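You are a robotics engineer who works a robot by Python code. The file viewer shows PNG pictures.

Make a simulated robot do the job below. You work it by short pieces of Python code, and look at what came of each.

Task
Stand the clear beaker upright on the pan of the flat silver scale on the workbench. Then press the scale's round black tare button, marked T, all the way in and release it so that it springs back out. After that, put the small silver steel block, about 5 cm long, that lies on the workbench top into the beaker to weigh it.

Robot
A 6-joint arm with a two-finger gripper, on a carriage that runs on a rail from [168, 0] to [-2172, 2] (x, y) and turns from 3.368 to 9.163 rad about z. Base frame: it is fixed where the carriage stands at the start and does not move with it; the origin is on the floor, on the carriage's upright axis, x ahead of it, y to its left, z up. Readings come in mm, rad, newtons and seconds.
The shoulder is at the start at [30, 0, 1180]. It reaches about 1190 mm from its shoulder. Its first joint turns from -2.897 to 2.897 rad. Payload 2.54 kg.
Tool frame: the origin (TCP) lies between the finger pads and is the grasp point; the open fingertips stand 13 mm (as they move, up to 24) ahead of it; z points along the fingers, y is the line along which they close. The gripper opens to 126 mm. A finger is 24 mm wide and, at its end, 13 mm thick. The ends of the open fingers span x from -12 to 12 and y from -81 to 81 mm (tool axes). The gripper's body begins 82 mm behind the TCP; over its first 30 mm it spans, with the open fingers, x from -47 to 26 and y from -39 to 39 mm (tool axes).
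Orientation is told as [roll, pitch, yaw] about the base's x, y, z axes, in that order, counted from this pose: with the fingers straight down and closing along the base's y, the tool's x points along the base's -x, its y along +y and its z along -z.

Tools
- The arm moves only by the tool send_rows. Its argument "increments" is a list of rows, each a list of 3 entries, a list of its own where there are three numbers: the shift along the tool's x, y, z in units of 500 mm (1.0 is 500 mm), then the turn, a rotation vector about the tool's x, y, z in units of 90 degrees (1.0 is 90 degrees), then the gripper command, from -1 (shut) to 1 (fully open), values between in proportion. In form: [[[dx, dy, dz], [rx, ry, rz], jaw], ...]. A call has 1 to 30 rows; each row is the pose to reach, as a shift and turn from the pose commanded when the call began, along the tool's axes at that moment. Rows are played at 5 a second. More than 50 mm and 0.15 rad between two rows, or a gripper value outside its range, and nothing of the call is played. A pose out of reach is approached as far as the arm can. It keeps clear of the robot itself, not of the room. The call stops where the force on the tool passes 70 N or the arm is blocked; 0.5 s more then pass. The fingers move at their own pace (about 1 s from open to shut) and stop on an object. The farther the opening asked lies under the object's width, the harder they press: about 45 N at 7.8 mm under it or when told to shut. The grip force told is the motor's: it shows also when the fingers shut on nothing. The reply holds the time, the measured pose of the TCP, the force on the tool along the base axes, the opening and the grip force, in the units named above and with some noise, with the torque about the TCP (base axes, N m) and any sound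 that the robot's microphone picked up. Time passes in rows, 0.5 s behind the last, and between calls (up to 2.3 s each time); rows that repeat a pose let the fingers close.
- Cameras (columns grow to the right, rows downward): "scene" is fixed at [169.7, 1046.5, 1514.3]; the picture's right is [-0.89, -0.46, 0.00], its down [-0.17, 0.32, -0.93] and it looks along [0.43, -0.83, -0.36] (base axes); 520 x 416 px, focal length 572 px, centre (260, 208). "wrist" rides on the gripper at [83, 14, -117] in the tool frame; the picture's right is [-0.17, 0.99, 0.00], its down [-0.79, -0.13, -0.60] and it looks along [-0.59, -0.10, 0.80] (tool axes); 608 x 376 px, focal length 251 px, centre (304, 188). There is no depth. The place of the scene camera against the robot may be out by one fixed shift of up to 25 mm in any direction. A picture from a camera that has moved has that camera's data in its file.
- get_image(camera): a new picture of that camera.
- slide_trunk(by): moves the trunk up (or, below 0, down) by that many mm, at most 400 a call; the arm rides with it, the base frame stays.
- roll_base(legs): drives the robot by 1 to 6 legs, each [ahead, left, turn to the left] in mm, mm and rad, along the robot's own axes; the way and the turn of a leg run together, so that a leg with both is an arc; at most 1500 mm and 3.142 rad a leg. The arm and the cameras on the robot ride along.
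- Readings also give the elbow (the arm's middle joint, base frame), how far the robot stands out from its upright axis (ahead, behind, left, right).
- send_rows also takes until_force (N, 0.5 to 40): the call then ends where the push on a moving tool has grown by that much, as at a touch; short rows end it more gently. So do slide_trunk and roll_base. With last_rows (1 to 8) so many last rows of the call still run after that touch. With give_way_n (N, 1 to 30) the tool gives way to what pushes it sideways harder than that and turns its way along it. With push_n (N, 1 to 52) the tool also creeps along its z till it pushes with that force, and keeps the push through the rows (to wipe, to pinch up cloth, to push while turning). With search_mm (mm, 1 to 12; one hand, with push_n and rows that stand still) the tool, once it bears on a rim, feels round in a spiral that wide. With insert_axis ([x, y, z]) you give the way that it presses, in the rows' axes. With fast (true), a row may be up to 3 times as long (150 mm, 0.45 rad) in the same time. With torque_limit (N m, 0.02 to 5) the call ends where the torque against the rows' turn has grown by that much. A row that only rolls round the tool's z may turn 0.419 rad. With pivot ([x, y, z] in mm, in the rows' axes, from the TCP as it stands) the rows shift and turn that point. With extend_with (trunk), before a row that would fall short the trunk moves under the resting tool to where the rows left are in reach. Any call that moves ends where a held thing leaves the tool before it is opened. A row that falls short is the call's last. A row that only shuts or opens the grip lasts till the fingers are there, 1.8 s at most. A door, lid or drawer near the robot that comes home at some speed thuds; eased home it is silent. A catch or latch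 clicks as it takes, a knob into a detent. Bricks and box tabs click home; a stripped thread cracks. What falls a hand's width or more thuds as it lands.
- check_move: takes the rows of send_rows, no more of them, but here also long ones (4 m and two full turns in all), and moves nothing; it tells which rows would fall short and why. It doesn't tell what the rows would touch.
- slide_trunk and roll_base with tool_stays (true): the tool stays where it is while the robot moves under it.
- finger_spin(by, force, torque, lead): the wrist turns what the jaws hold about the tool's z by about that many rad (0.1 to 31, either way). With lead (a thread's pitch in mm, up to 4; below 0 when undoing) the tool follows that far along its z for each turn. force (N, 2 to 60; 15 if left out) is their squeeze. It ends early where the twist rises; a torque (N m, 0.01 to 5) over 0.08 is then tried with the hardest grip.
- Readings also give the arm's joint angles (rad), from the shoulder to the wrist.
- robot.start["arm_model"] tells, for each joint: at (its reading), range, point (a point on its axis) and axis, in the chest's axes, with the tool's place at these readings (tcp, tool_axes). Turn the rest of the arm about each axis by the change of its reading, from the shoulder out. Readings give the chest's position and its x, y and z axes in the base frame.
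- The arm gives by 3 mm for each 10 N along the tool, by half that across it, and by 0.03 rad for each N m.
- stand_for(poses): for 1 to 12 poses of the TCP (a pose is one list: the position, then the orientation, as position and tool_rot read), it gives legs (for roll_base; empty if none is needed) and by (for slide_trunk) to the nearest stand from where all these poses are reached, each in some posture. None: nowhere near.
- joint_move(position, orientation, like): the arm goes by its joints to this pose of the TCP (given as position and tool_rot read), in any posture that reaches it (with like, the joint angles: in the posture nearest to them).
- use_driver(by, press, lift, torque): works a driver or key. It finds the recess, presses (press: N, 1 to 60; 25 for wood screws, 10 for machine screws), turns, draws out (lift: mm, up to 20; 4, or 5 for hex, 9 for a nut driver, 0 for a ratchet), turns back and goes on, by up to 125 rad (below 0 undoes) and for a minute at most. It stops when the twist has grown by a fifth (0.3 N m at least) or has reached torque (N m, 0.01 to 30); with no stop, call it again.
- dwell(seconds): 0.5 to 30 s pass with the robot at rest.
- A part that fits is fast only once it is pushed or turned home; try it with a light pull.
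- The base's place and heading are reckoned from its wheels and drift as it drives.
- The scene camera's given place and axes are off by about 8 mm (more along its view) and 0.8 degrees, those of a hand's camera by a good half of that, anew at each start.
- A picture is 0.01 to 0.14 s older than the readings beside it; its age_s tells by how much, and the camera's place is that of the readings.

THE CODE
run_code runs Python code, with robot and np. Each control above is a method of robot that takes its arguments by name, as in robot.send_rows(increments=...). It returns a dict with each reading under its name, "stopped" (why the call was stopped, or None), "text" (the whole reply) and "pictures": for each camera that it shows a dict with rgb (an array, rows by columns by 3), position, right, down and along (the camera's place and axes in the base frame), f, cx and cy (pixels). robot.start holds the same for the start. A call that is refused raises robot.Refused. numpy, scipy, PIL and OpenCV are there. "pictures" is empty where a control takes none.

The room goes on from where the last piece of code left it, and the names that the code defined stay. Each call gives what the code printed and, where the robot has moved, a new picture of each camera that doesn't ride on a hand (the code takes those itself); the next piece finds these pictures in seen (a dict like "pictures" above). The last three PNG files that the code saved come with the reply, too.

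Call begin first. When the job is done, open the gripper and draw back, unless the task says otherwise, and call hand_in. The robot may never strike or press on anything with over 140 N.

Request:
begin()

```text
The code runs in /workdir/runs/start0.
time: 0.0
position: [362.2, -378.2, 1292.1]
tool_rot: [0.002, 0.0, 0.0]
wrist_force: [-0.3, -1.1, 0.4]
ft_torque: [-0.04, -0.01, 0.01]
finger_gap: 124.7
finger_force: 0.1
joint angles: [0.848, 0.007, 0.0, 1.815, 0.0, 1.571, -0.848]
elbow: [32.4, 0.8, 1627.1]
trunk travel left (down, up): [-400.0, 90.0]
robot x, y, heading: [-0.1, 1.9, -0.001]
stands out: [416.0, 2402.0, 288.0, 459.0]
chest position: [-0.4, -0.8, 1179.9]
chest axes: [[1.0, 0.0, 0.0], [0.0, 1.0, 0.0], [0.0, 0.0, 1.0]]
at 0 s; pictures: scene
```

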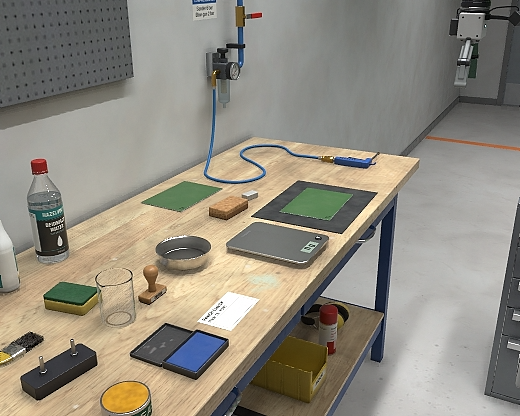

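```python
from PIL import Image
import json
print({k:v for k,v in robot.start.items() if k not in('pictures',)})
s=robot.start['pictures']['scene']
print({k:v for k,v in s.items() if k!='rgb'})
Image.fromarray(s['rgb']).resize((1560,1248),Image.LANCZOS).save('scene0.png')
r=robot.get_image(camera='wrist')
w=r['pictures']['wrist']
print({k:v for k,v in w.items() if k!='rgb'})
Image.fromarray(w['rgb']).resize((1216,752),Image.LANCZOS).save('w.png')
```

```text
{'stopped': None, 'text': 'time: 0.0\nposition: [362.2, -378.2, 1292.1]\ntool_rot: [0.002, 0.0, 0.0]\nwrist_force: [-0.3, -1.1, 0.4]\nft_torque: [-0.04, -0.01, 0.01]\nfinger_gap: 124.7\nfinger_force: 0.1\njoint angles: [0.848, 0.007, 0.0, 1.815, 0.0, 1.571, -0.848]\nelbow: [32.4, 0.8, 1627.1]\ntrunk travel left (down, up): [-400.0, 90.0]\nrobot x, y, heading: [-0.1, 1.9, -0.001]\nstands out: [416.0, 2402.0, 288.0, 459.0]\nchest position: [-0.4, -0.8, 1179.9]\nchest axes: [[1.0, 0.0, 0.0], [0.0, 1.0, 0.0], [0.0, 0.0, 1.0]]', 'time': 0.0, 'position': [362.2, -378.2, 1292.1], 'tool_rot': [0.002, 0.0, 0.0], 'wrist_force': [-0.3, -1.1, 0.4], 'ft_torque': [-0.04, -0.01, 0.01], 'finger_gap': 124.7, 'finger_force': 0.1, 'joint angles': [0.848, 0.007, 0.0, 1.815, 0.0, 1.571, -0.848], 'elbow': [32.4, 0.8, 1627.1], 'trunk travel left (down, up)': [-400.0, 90.0], 'robot x, y, heading': [-0.1, 1.9, -0.001], 'stands out': [416.0, 2402.0, 288.0, 459.0], 'chest position': [-0.4, -0.8, 1179.9], 'chest axes': [[1.0, 0.0, 0.0], [0.0, 1.0, 0.0], [0.0, 0.0, 1.0]], 'arm_model': {'at': [0.8491, 0.00628, 0.0, 1.81584, 0.0, 1.5708, -0.84893], 'range': [[-2.86234, 2.86234], [-0.90757, 1.46608], [0.0, 0.0], [0.48869, 2.9147], [-2.86234, 2.86234], [-2.00713, 2.00713], [-3.00197, 3.00197]], 'point': [[30.0, 0.0, -178.0], [30.0, 0.0, 0.0], [30.6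, -0.6, 134.2], [31.9, -2.1, 447.2], [296.5, -302.7, 347.1], [362.5, -377.8, 347.1], [362.5, -377.8, 282.1]], 'axis': [[0.0, 0.0, -1.0], [0.0, 0.0, 0.0], [0.0, 0.0, 0.0], [0.0, 0.0, 0.0], [0.6607, -0.7507, 0.0], [0.7507, 0.6607, -0.0001], [-0.0001, 0.0, -1.0]], 'slides': [False, False, False, False, False, False, False], 'tcp': [362.5, -377.8, 111.4], 'tool_axes': [[-1.0, 0.0001, 0.0001], [0.0, 1.0, 0.0], [-0.0001, 0.0, -1.0]]}}
{'position': array([ 169.7, 1046.5, 1514.3]), 'right': array([-0.8874, -0.4611,  0.    ]), 'down': array([-0.1661,  0.3198, -0.9328]), 'along': array([ 0.4301, -0.8278, -0.3604]), 'f': 571.5, 'cx': 260.0, 'cy': 208.0, 'age_s': 0.039}
{'position': array([ 277.9, -364.9, 1408.1]), 'right': array([ 1.639e-01,  9.865e-01, -8.000e-04]), 'down': array([ 0.7904, -0.1309,  0.5985]), 'along': array([ 0.5903, -0.0987, -0.8011]), 'f': 250.6, 'cx': 304.0, 'cy': 188.0, 'age_s': 0.043}
at 0 s; pictures: scene0.png, w.png
```

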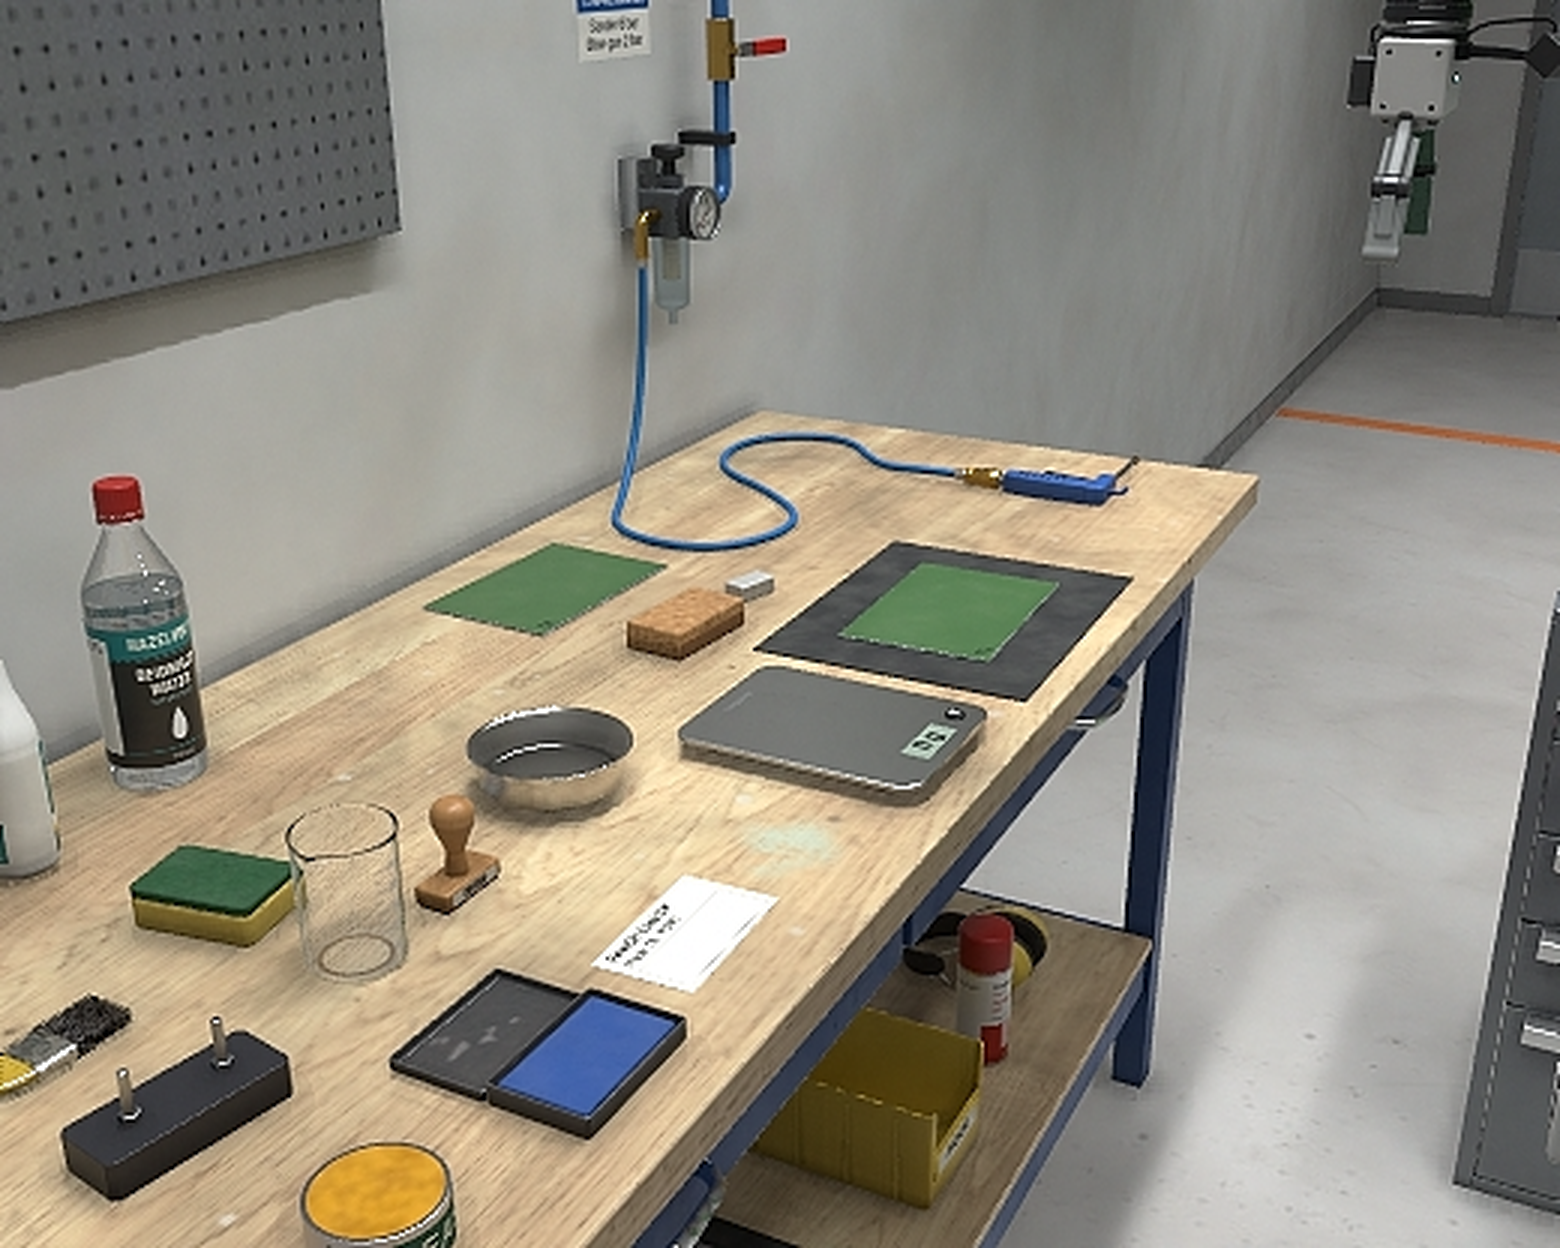

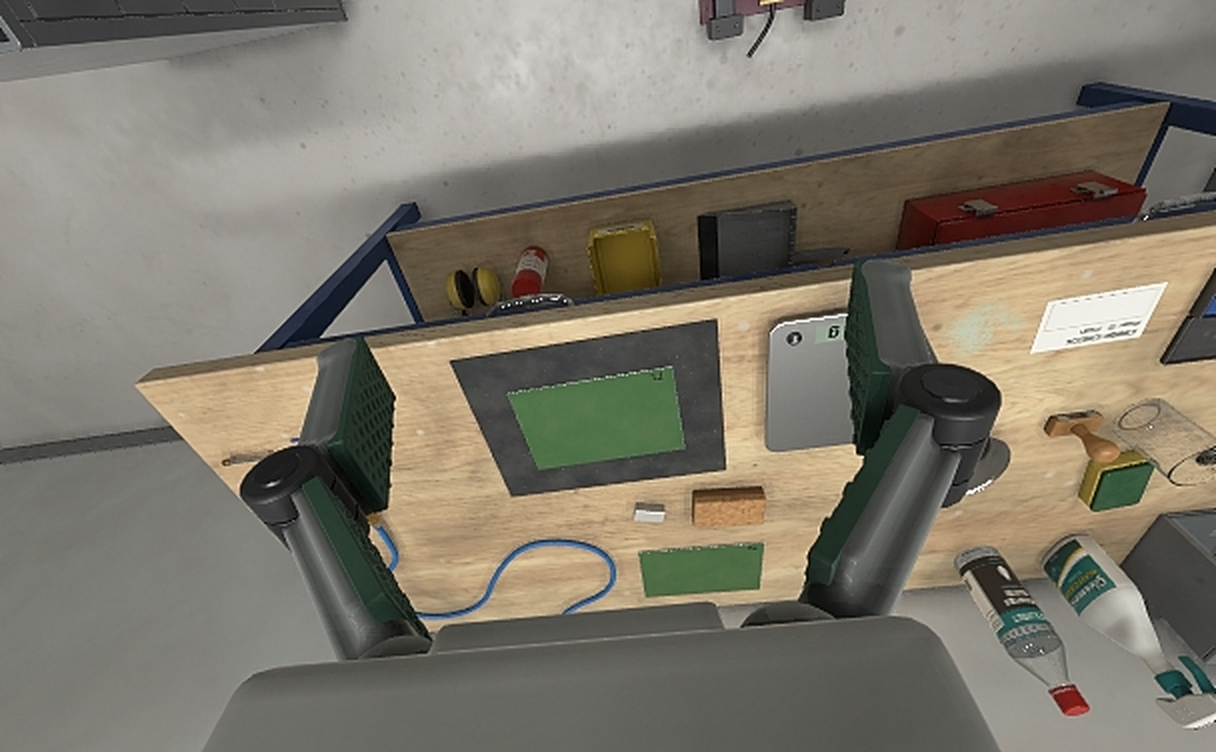

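```python
from scipy.spatial.transform import Rotation as Rot
def ray(c,u,v):
    d=np.array(c['along'])+np.array(c['right'])*(u-c['cx'])/c['f']+np.array(c['down'])*(v-c['cy'])/c['f']
    return np.array(c['position'],float),d/np.linalg.norm(d)
def tri(obs):
    A=np.zeros((3,3));b=np.zeros(3);rs=[]
    for c,u,v in obs:
        o,d=ray(c,u,v);M=np.eye(3)-np.outer(d,d);A+=M;b+=M@o;rs.append((o,M))
    p=np.linalg.solve(A,b)
    return p.round(1),[round(float(np.linalg.norm(M@(p-o))),1) for o,M in rs]
def onz(c,u,v,z):
    o,d=ray(c,u,v);return (o+d*(z-o[2])/d[2]).round(1)
def proj(c,p):
    q=np.array(p,float)-c['position'];z=q@c['along']
    return np.array([c['cx']+c['f']*(q@c['right'])/z,c['cy']+c['f']*(q@c['down'])/z])
s0=s;w0=w
for n,a,b in [('btn',(955,713),(794,338)),('block',(750,580),(649,512)),('beakerbot',(356,957),(1138,416)),('corner',(1257,476),(137,384)),('matc',(1133,577),(450,361)),('matc2',(1025,700),(717,320)),('matc3',(753,650),(725,470)),('paper',(778,899),(1046,291)),('cap',(118,482),(1073,707))]:
    print(n,tri([(s0,a[0]/3,a[1]/3),(w0,b[0]/2,b[1]/2)]))
```

```text
btn (array([ 639.4, -199.9,  913.2]), [13.1, 13.1])
block (array([ 948.2, -407.7,  908.6]), [18.8, 18.8])
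beakerbot (array([871.6, 297. , 882.6]), [11.9, 11.9])
corner (array([ 567.4, -997.9,  926.7]), [14.2, 14.2])
matc (array([ 607. , -614.4,  910.5]), [13.7, 13.7])
matc2 (array([ 607.7, -286.9,  898.9]), [12.3, 12.3])
matc3 (array([ 879.9, -283. ,  893.2]), [14.3, 14.3])
paper (array([647.5, 101.3, 883.3]), [17.8, 17.8])
cap (array([1194.8,  161.4, 1129.2]), [15.2, 15.2])
at 0 s; pictures: none, as the robot has not moved
```

```python
R0=np.diag([-1.,1,-1])
def Rof(rot): return Rot.from_euler('xyz',rot).as_matrix()@R0
def rotof(R): return Rot.from_matrix(R@R0.T).as_euler('xyz')
S={'r':robot.start,'jaw':1.0}
def show(r,keys=('time','position','tool_rot','wrist_force','ft_torque','finger_gap','finger_force','joint angles','stopped')):
    print(' | '.join(f"{k}: {r.get(k)}" for k in keys))
    for l in r['text'].split('\n'):
        if any(x in l.lower() for x in('sound','heard','click','thud','short','stopp','microph','mean')): print('  !!',l)
def cur():
    return np.array(S['r']['position'],float),Rof(S['r']['tool_rot'])
S['p'],S['R']=cur()
def mkrows(p,R,jaw,step=35,astep=0.1,hold=0,p0=None,R0_=None):
    p0=S['p'] if p0 is None else p0; Ra=S['R'] if R0_ is None else R0_
    d=Ra.T@(np.array(p,float)-p0); rv=Rot.from_matrix(Ra.T@R).as_rotvec()
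    n=int(max(1,np.ceil(np.linalg.norm(d)/step),np.ceil(np.linalg.norm(rv)/astep)))
    rows=[[list(map(float,d*i/n/500)),list(map(float,rv*i/n/(np.pi/2))),float(jaw)] for i in range(1,n+1)]
    return rows+[rows[-1]]*hold
def send(rows,**kw):
    r=robot.send_rows(increments=rows,**kw);S['r']=r;S['jaw']=rows[-1][2]
    return r
def go(p=None,R=None,jaw=None,step=35,astep=0.1,hold=1,quiet=False,**kw):
    p=S['p'].copy() if p is None else np.array(p,float); R=S['R'] if R is None else R; jaw=S['jaw'] if jaw is None else jaw
    while True:
        rows=mkrows(p,R,jaw,step,astep,0)
        last=len(rows)+hold<=30
        rows=rows+[rows[-1]]*hold if last else rows[:min(len(rows)-1,28)]
        r=send(rows,**kw)
        pe=S['p']+S['R']@np.array(rows[-1][0])*500; Re=S['R']@Rot.from_rotvec(np.array(rows[-1][1])*np.pi/2).as_matrix()
        pm,Rm=cur()
        if r['stopped'] or np.linalg.norm(pm-pe)>8:
            S['p'],S['R']=pm,Rm; print('STOP/short',r['stopped'],pm-pe); print(r['text']); return r
        S['p'],S['R']=pe,Re
        if last: break
    if not quiet: show(r)
    return r
P={}
def pic(name,cam='wrist',scale=2,save=True):
    c=robot.get_image(camera=cam)['pictures'][cam];P[name]=c
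    if save:
        im=Image.fromarray(c['rgb']);im.resize((im.width*scale,im.height*scale),Image.LANCZOS).save(name+'.png')
    return c
def crop(c,u0,v0,u1,v1,k,name,marks=()):
    from PIL import ImageDraw
    im=Image.fromarray(c['rgb']).crop((u0,v0,u1,v1)).resize(((u1-u0)*k,(v1-v0)*k),Image.BICUBIC)
    d=ImageDraw.Draw(im)
    for m in marks:
        x,y=(m[0]-u0)*k,(m[1]-v0)*k;d.ellipse([x-2,y-2,x+2,y+2],fill=(255,0,0))
    im.save(name+'.png')
Rd=Rof([0,0,0])
go([560,-200,1180],Rd)
pic('a1')
```

```text
time: 2.6 | position: [560.7, -199.6, 1178.6] | tool_rot: [0.002, 0.0, 0.0] | wrist_force: [0.7, -0.1, -0.9] | ft_torque: [0.03, 0.0, -0.01] | finger_gap: 124.3 | finger_force: 0.0 | joint angles: [0.36, 0.239, 0.0, 2.075, 0.0, 1.571, -0.36] | stopped: None
at 3 s; pictures: scene, a1.png
```

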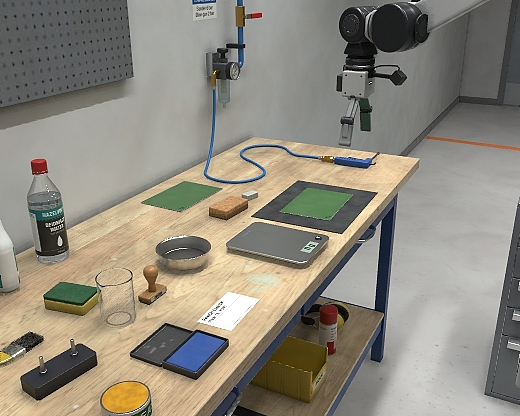

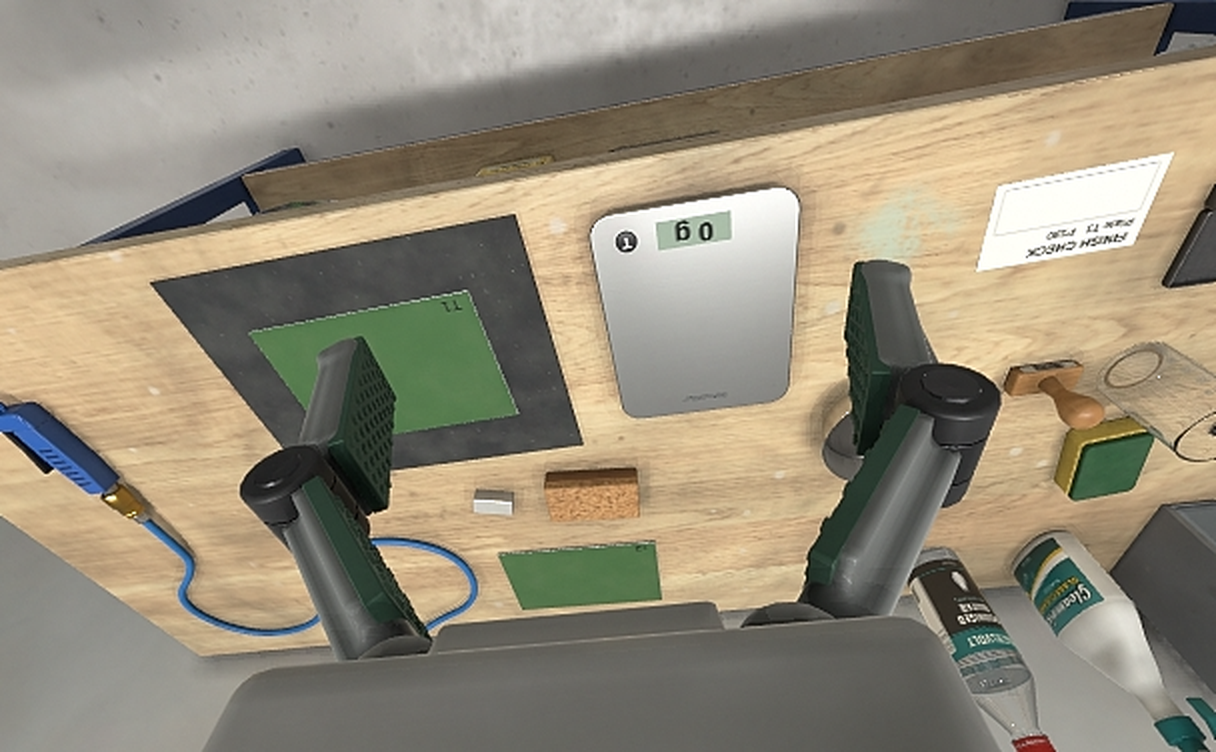

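```python
for n,a,b in [('btn',(794,338),(626,241)),('block',(649,512),(494,503)),('beakerbot',(1138,416),(1133,366)),('matc',(450,361),(151,283)),('matc2',(717,320),(515,214)),('matc3',(725,470),(583,444)),('paper',(1046,291),(999,174))]:
    print(n,tri([(w0,a[0]/2,a[1]/2),(P['a1'],b[0]/2,b[1]/2)]))
go([620,50,1180],Rd); pic('a2')
go([680,290,1180],Rd); pic('a3')
```

```text
btn (array([ 635.9, -196.8,  895.1]), [0.2, 0.2])
block (array([ 948.2, -408.9,  886.5]), [1.4, 1.4])
beakerbot (array([862. , 296.9, 875.6]), [1.6, 1.6])
matc (array([ 608.3, -625.2,  883.4]), [0.3, 0.3])
matc2 (array([ 603.5, -285.3,  881.2]), [0.8, 0.8])
matc3 (array([ 878.9, -282.1,  874.9]), [0.0, 0.0])
paper (array([648.2, 123.1, 849.4]), [1.9, 1.9])
time: 4.8 | position: [620.8, 52.0, 1176.7] | tool_rot: [-0.004, 0.001, 0.001] | wrist_force: [-0.3, -0.6, -0.6] | ft_torque: [0.02, -0.01, 0.01] | finger_gap: 124.8 | finger_force: 0.1 | joint angles: [-0.087, 0.293, 0.0, 2.063, -0.003, 1.573, 0.089] | stopped: None
time: 7.0 | position: [679.7, 291.4, 1177.2] | tool_rot: [-0.002, -0.001, 0.001] | wrist_force: [-0.4, -0.8, 0.5] | ft_torque: [0.0, -0.02, -0.03] | finger_gap: 124.8 | finger_force: 0.0 | joint angles: [-0.422, 0.538, 0.0, 1.948, -0.002, 1.573, 0.422] | stopped: None
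at 7 s; pictures: scene, a2.png, a3.png
```

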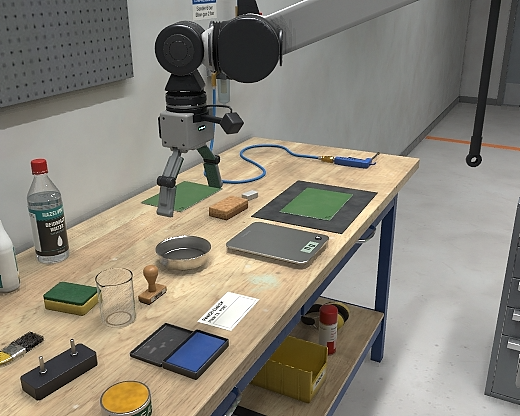

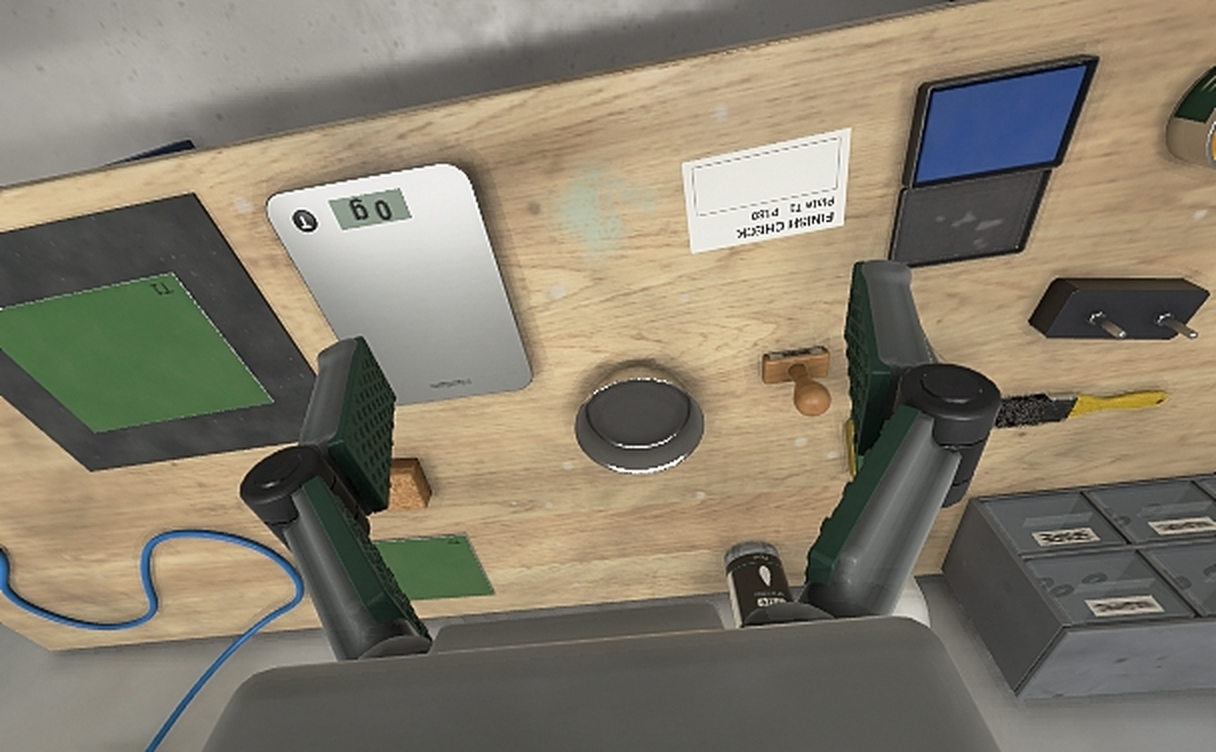

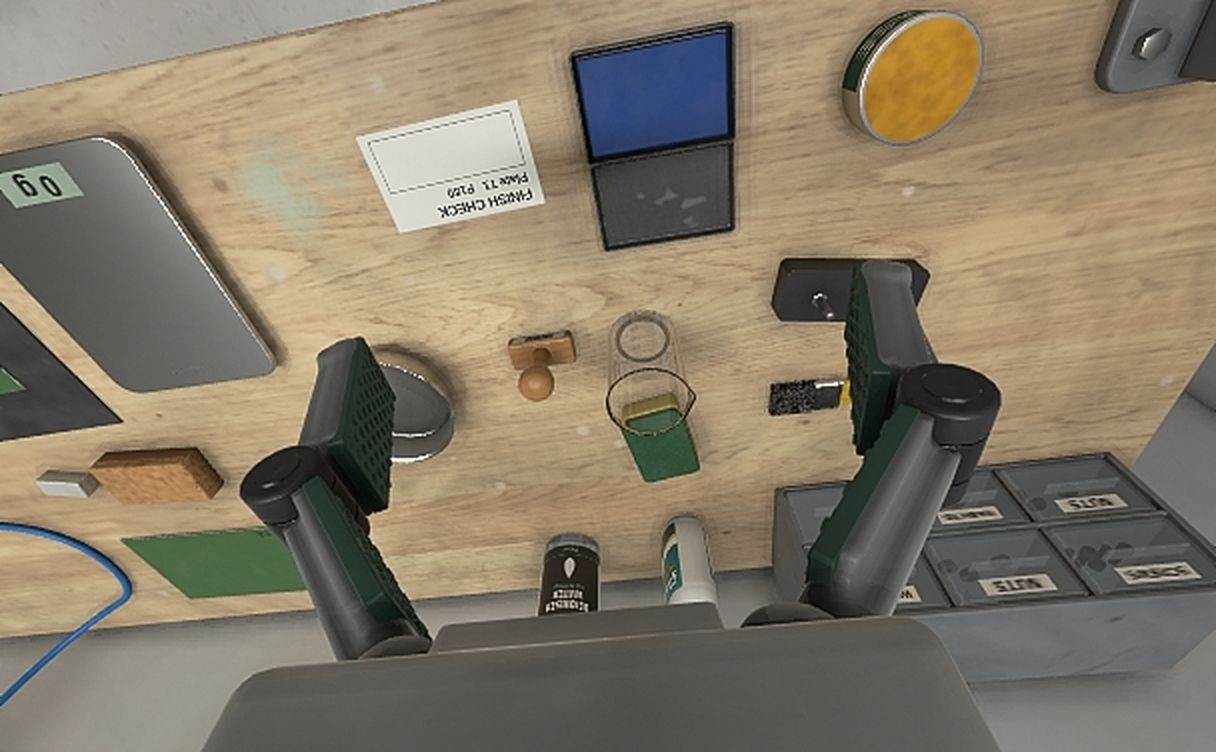

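```python
a1,a2,a3=P['a1'],P['a2'],P['a3']
def T(*o): return tri([(c,u/2,v/2) for c,u,v in o])
print('paper1',T((a1,977,270),(a2,692,253),(a3,399,233)))
print('paper2',T((a1,1173,153),(a2,851,128),(a3,516,100)))
print('paper3',T((a1,1134,246),(a2,843,225),(a3,545,203)))
print('mat3',T((a1,583,444),(a3,123,421),(w0,725,470)))
print('mat2',T((a1,515,214),(a2,195,193),(w0,717,320)))
print('btn',T((a1,626,241),(a2,305,220),(w0,794,338)))
print('block',T((a1,494,506),(a3,62,487),(w0,649,515)))
print('beakerbot',T((a1,1133,366),(a3,642,336),(w0,1138,416)))
print('stampknob',T((a1,1083,410),(a2,812,398),(a3,535,383)))
go([760,300,1100],Rd); c=pic('b1')
crop(c,260,110,400,250,7,'b1c')
```

```text
paper1 (array([717.9, 105.8, 884.9]), [0.7, 0.7, 0.5])
paper2 (array([639.5, 229.2, 883.9]), [0.7, 0.6, 0.6])
paper3 (array([714.8, 231.9, 884.7]), [1.1, 0.4, 0.7])
mat3 (array([ 869.8, -281.9,  883.4]), [2.0, 0.8, 1.5])
mat2 (array([ 602.5, -285.3,  882.9]), [0.9, 0.4, 0.9])
btn (array([ 633.4, -197.6,  899.6]), [1.2, 0.5, 0.8])
block (array([ 939.8, -406.8,  898.8]), [2.7, 1.0, 2.1])
beakerbot (array([858.3, 293.2, 878.5]), [1.7, 1.2, 1.8])
stampknob (array([846.6, 197.1, 945. ]), [1.0, 0.3, 0.9])
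time: 8.4 | position: [762.1, 298.4, 1098.6] | tool_rot: [0.0, 0.0, 0.001] | wrist_force: [0.5, -0.2, -0.7] | ft_torque: [0.0, 0.02, 0.02] | finger_gap: 124.1 | finger_force: 0.0 | joint angles: [-0.387, 0.773, 0.0, 1.984, 0.0, 1.571, 0.389] | stopped: None
at 8 s; pictures: scene, b1.png, b1c.png
```

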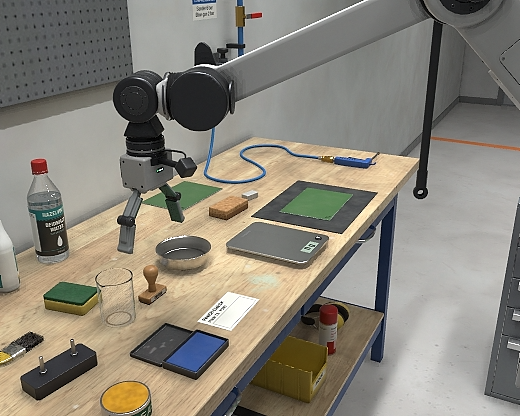

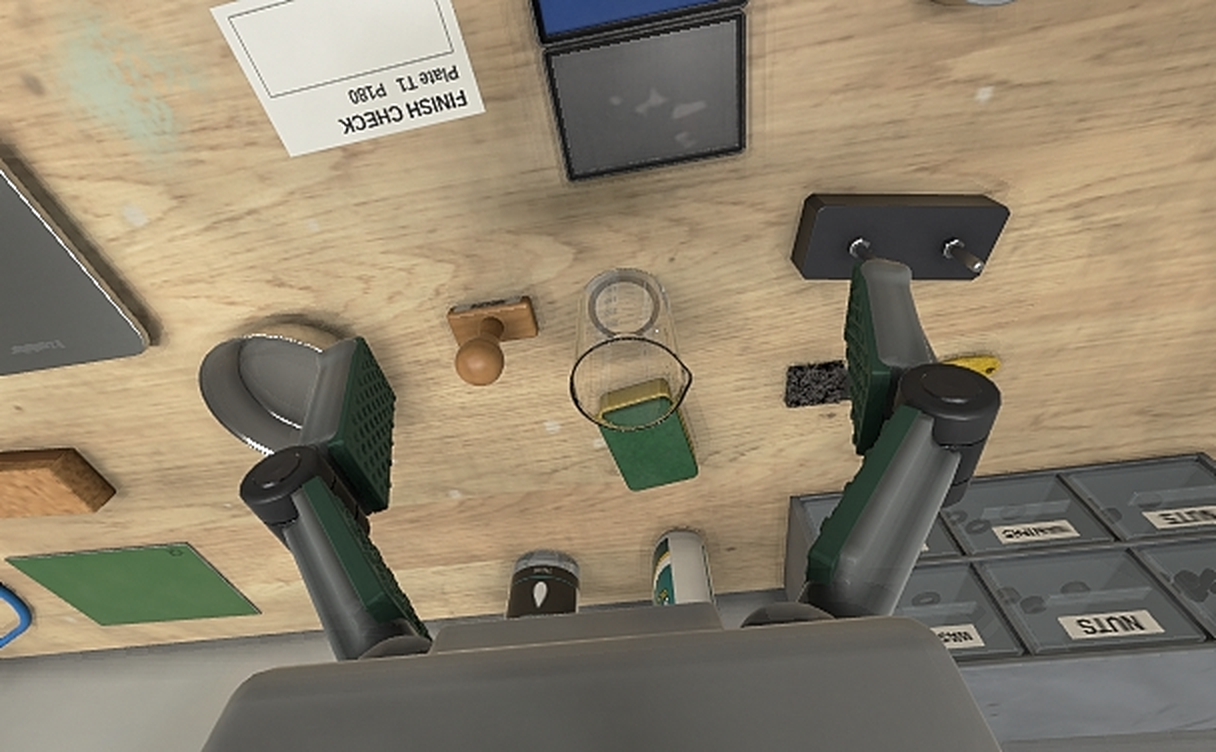

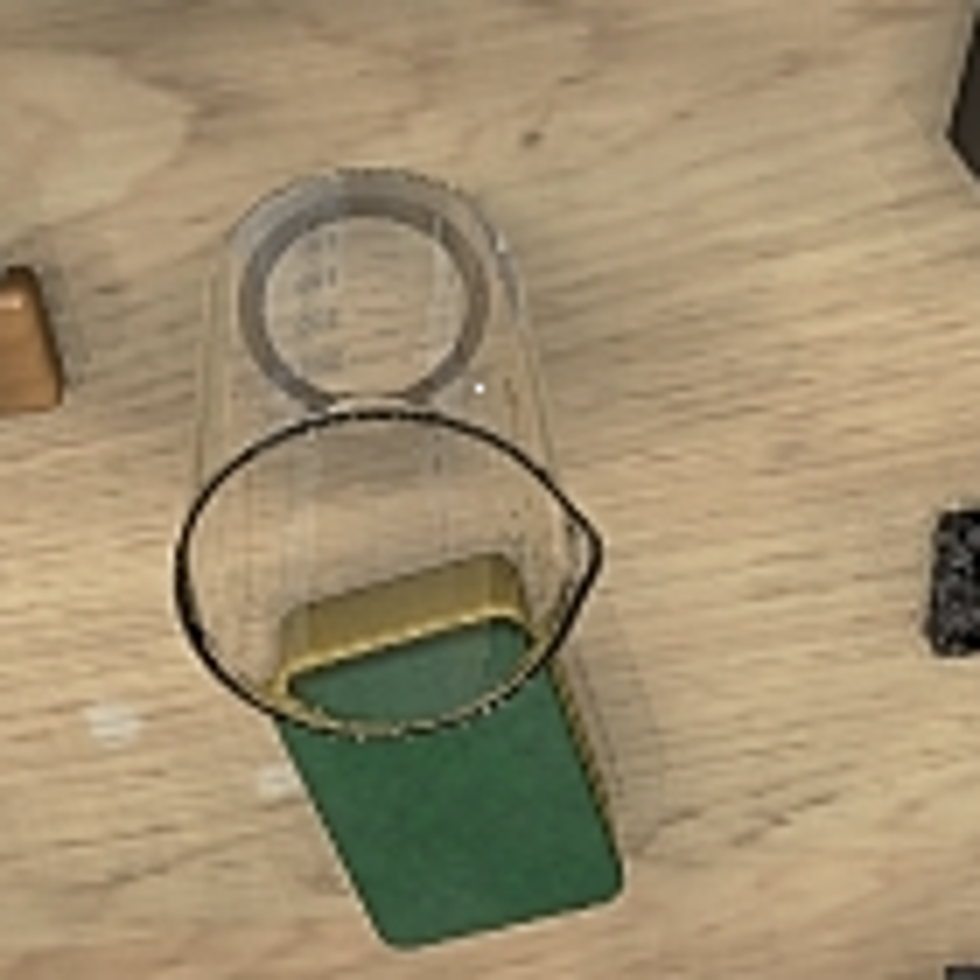

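```python
from scipy.optimize import least_squares
b1=P['b1']
pb=[(260+x/7,110+y/7) for x,y in [(180,575),(200,495),(260,440),(380,413),(480,438),(500,697),(380,736),(270,711),(210,658),(440,727)]]
print('bottom',onz(b1,260+363/7,110+305/7,886),onz(a3,321,168,886), onz(a1,1133/2,366/2,886))
for z in (970,980,990,1000):
    q=np.array([onz(b1,u,v,z)[:2] for u,v in pb])
    f=least_squares(lambda x:np.linalg.norm(q-x[:2],axis=1)-x[2],[850,290,35]);print(z,f.x.round(1),np.abs(f.fun).max().round(2),onz(b1,260+600/7,110+550/7,z))
crop(a3,280,140,370,230,10,'c1')
crop(seen['scene'],80,250,170,340,10,'c2')
go([835,300,1100],Rd); c=pic('b2')
```

```text
bottom [858.2 294.7 886. ] [852.2 293.7 886. ] [852.6 287.1 886. ]
970 [867.4 293.7  35.6] 0.97 [866.4 332.7 970. ]
980 [859.6 294.5  34.1] 0.97 [858.6 331.8 980. ]
990 [851.8 295.3  32.6] 0.93 [850.8 331.  990. ]
1000 [844.  296.   31.2] 0.87 [ 843.1  330.2 1000. ]
time: 9.6 | position: [835.2, 301.5, 1097.5] | tool_rot: [0.0, 0.002, 0.001] | wrist_force: [0.0, 0.7, -0.1] | ft_torque: [0.01, -0.01, 0.0] | finger_gap: 124.1 | finger_force: 0.1 | joint angles: [-0.358, 0.944, 0.0, 1.838, 0.0, 1.574, 0.358] | stopped: None
at 10 s; pictures: scene, c1.png, c2.png, b2.png
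```

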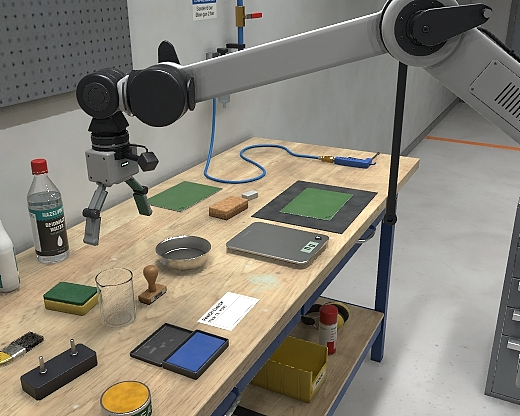

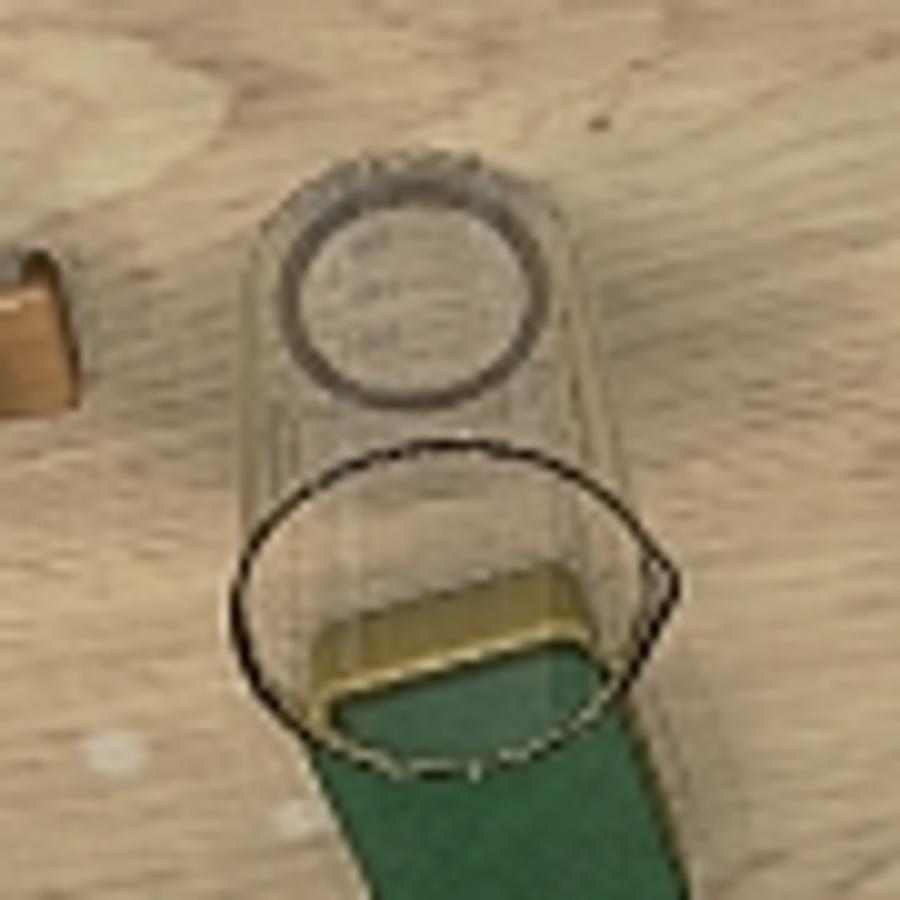

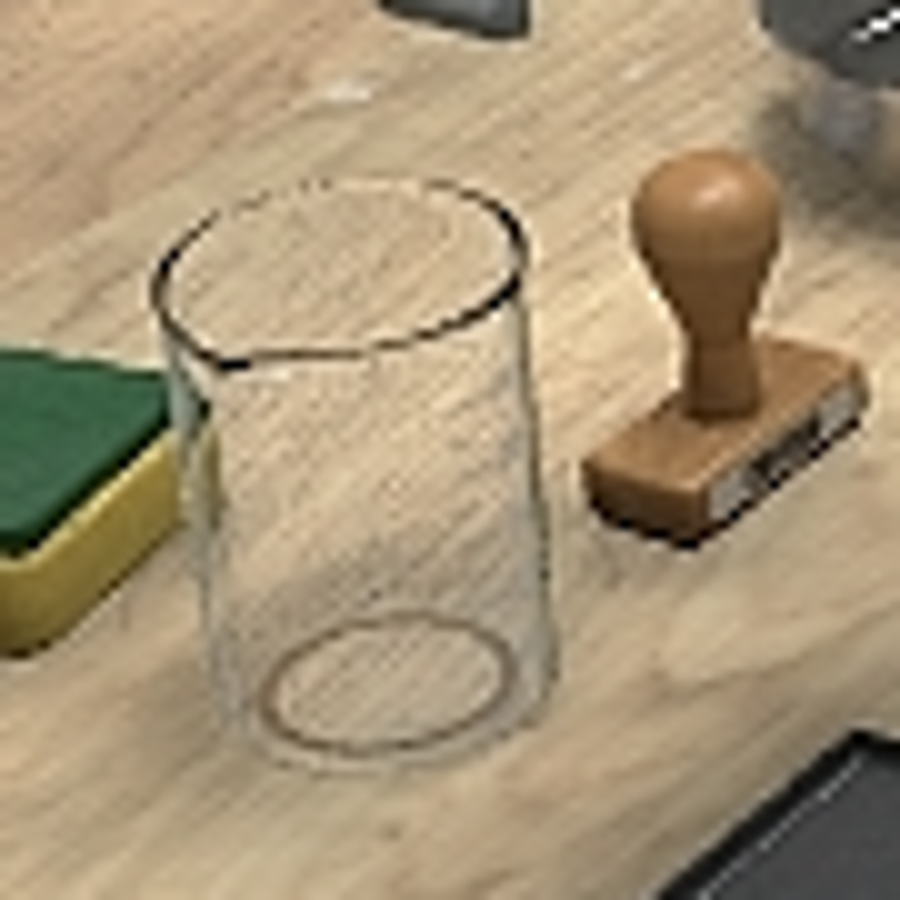

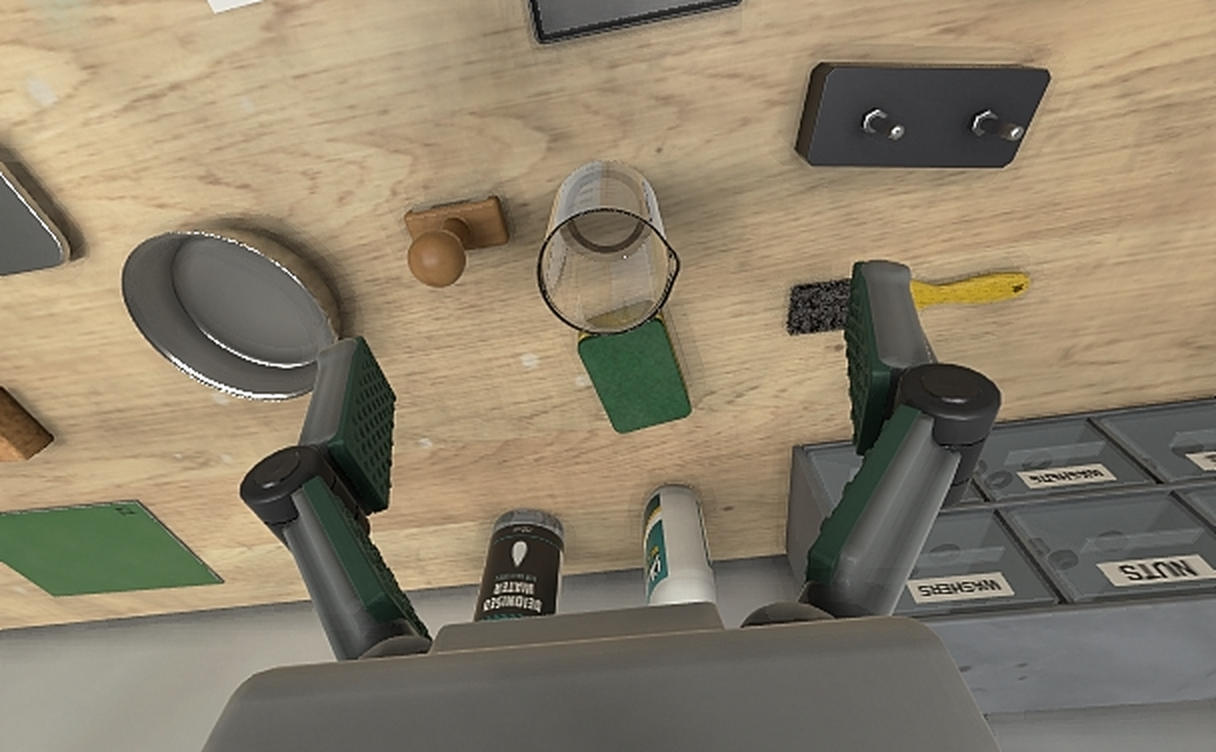

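```python
b2=P['b2']
pa=[(280+x/10,140+y/10) for x,y in [(235,610),(265,530),(340,470),(450,443),(560,468),(560,745),(450,770),(340,750),(265,695)]]
pb2=[(x/2,y/2) for x,y in [(539,272),(548,239),(575,216),(605,209),(640,216),(650,319),(610,333),(575,327),(550,305)]]
def res(x,sets):
    out=[]
    for c,pts in sets:
        q=np.array([onz(c,u,v,x[2])[:2] for u,v in pts]);out+=list(np.linalg.norm(q-x[:2],axis=1)-x[3])
    return np.array(out)
def onz(c,u,v,z):
    o,d=ray(c,u,v);return (o+d*(z-o[2])/d[2])
np.set_printoptions(precision=2,suppress=True)
f=least_squares(res,[855,295,980,34],args=([(a3,pa),(b1,pb),(b2,pb2)],));print(f.x,np.abs(f.fun).max())
print('bottom',onz(b2,604/2,214/2,886))
print('stamp',T((a1,1083,410),(a2,812,398),(a3,535,383),(b1,479,361),(b2,436,258)))
print('sponge',[onz(b2,u/2,v/2,912) for u,v in [(578,342),(662,318),(692,415),(618,434)]])
print('scale corners', [onz(a1,u/2,v/2,900) for u,v in [(588,218),(800,183),(790,402),(625,420)]])
print(S['r']['text'])
```

```text
[861.42 294.2  976.42  34.72] 1.6948306610585604
bottom [859.52 292.33 886.  ]
stamp (array([848.4, 197.7, 943.9]), [1.6, 0.5, 1.4, 1.5, 0.8])
sponge [array([938.12, 260.07, 912.  ]), array([928.46, 321.14, 912.  ]), array([1020.48,  335.49,  912.  ]), array([1031.13,  274.34,  912.  ])]
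scale corners [array([ 609.82, -223.65,  900.  ]), array([610.02, -58.41, 900.  ]), array([831.22, -55.28, 900.  ]), array([ 827.72, -225.74,  900.  ])]
time: 9.6
position: [835.2, 301.5, 1097.5]
tool_rot: [0.0, 0.002, 0.001]
wrist_force: [0.0, 0.7, -0.1]
ft_torque: [0.01, -0.01, 0.0]
finger_gap: 124.1
finger_force: 0.1
joint angles: [-0.358, 0.944, 0.0, 1.838, 0.0, 1.574, 0.358]
elbow: [370.2, 128.1, 1442.9]
joints allow a turn about the tool's z of: [2.618, -3.316]
trunk travel left (down, up): [-400.0, 90.0]
robot x, y, heading: [-0.1, 1.9, -0.001]
stands out: [885.0, 2402.0, 382.0, 238.0]
chest position: [-0.6, -0.8, 1179.9]
chest axes: [[1.0, 0.0, 0.0001], [0.0, 1.0, 0.0], [-0.0001, 0.0, 1.0]]
at 10 s; pictures: none, as the robot has not moved
```

```python
def pic(name,cam='wrist',scale=2,save=True):
    r=robot.get_image(camera=cam);c=r['pictures'][cam];P[name]=c
    c['tp']=r.get('position',S['r']['position']);c['tr']=r.get('tool_rot',S['r']['tool_rot'])
    if save:
        im=Image.fromarray(c['rgb']);im.resize((im.width*scale,im.height*scale),Image.LANCZOS).save(name+'.png')
    return c
print(robot.get_image(camera='wrist').keys())
go([840,293,1110],Rof([0,0,-0.8]),hold=2); pic('b3',save=False)
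go([850,293,1100],Rof([0,0,-1.57]),hold=2); pic('b4')
go([840,293,1110],Rof([0,0,0.0]),hold=2); pic('b5',save=False)
go([840,280,1110],Rof([0,0,0.8]),hold=2); pic('b6',save=False)
go([860,293,1100],Rof([0,0,1.57]),hold=2); pic('b7')
for k in ('b3','b4','b5','b6','b7'):
    c=P[k];R=Rof(c['tr']);print(k,R.T@(c['position']-np.array(c['tp'])),np.round(R.T@c['along'],4).tolist(),np.round(R.T@c['right'],4).tolist())
```

```text
dict_keys(['stopped', 'text', 'taken', 'pictures'])
time: 11.6 | position: [841.2, 291.9, 1106.5] | tool_rot: [-0.003, 0.003, -0.803] | wrist_force: [-0.2, 0.5, 0.5] | ft_torque: [0.03, -0.02, -0.01] | finger_gap: 124.6 | finger_force: 0.1 | joint angles: [-0.346, 0.942, 0.0, 1.815, 0.0, 1.573, 1.148] | stopped: None
  !! mean force: [0.25, -0.06, 0.04]
time: 13.7 | position: [850.5, 292.3, 1098.0] | tool_rot: [-0.003, -0.002, -1.569] | wrist_force: [-0.1, -0.3, 0.1] | ft_torque: [-0.03, 0.04, 0.02] | finger_gap: 124.5 | finger_force: 0.1 | joint angles: [-0.342, 0.977, 0.0, 1.808, 0.0, 1.574, 1.911] | stopped: None
  !! mean force: [0.17, 0.36, 0.25]
time: 17.4 | position: [840.8, 293.0, 1107.7] | tool_rot: [0.0, 0.0, 0.001] | wrist_force: [0.1, -0.1, -0.7] | ft_torque: [-0.01, 0.02, 0.0] | finger_gap: 124.5 | finger_force: 0.0 | joint angles: [-0.347, 0.939, 0.0, 1.817, 0.0, 1.569, 0.346] | stopped: None
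  !! mean force: [-0.03, -0.27, 0.18]
time: 19.5 | position: [840.1, 279.7, 1107.2] | tool_rot: [0.004, 0.003, 0.801] | wrist_force: [-1.2, -0.3, 1.1] | ft_torque: [0.02, -0.01, -0.01] | finger_gap: 124.5 | finger_force: 0.1 | joint angles: [-0.333, 0.93, 0.0, 1.826, 0.0, 1.574, -0.468] | stopped: None
  !! mean force: [-0.21, -0.07, -0.08]
time: 21.6 | position: [860.2, 293.5, 1095.9] | tool_rot: [0.004, 0.001, 1.57] | wrist_force: [-0.1, 0.3, -0.1] | ft_torque: [-0.04, 0.0, 0.0] | finger_gap: 124.8 | finger_force: 0.1 | joint angles: [-0.34, 1.007, 0.0, 1.782, 0.0, 1.574, -1.23] | stopped: None
  !! mean force: [0.18, 0.05, -0.06]
b3 [  83.7    13.95 -116.89] [-0.5898, -0.0987, 0.8015] [-0.1663, 0.986, -0.001]
b4 [  83.45   12.4  -116.2 ] [-0.5878, -0.1002, 0.8028] [-0.1657, 0.9861, 0.0018]
b5 [  84.89   12.98 -116.7 ] [-0.5916, -0.0981, 0.8002] [-0.1638, 0.9865, -0.0001]
b6 [  83.99   15.35 -116.79] [-0.5894, -0.1023, 0.8013] [-0.1673, 0.9859, 0.0029]
b7 [  83.53   16.2  -117.75] [-0.5901, -0.0998, 0.8011] [-0.165, 0.9863, 0.0014]
at 22 s; pictures: scene, b4.png, b7.png
```

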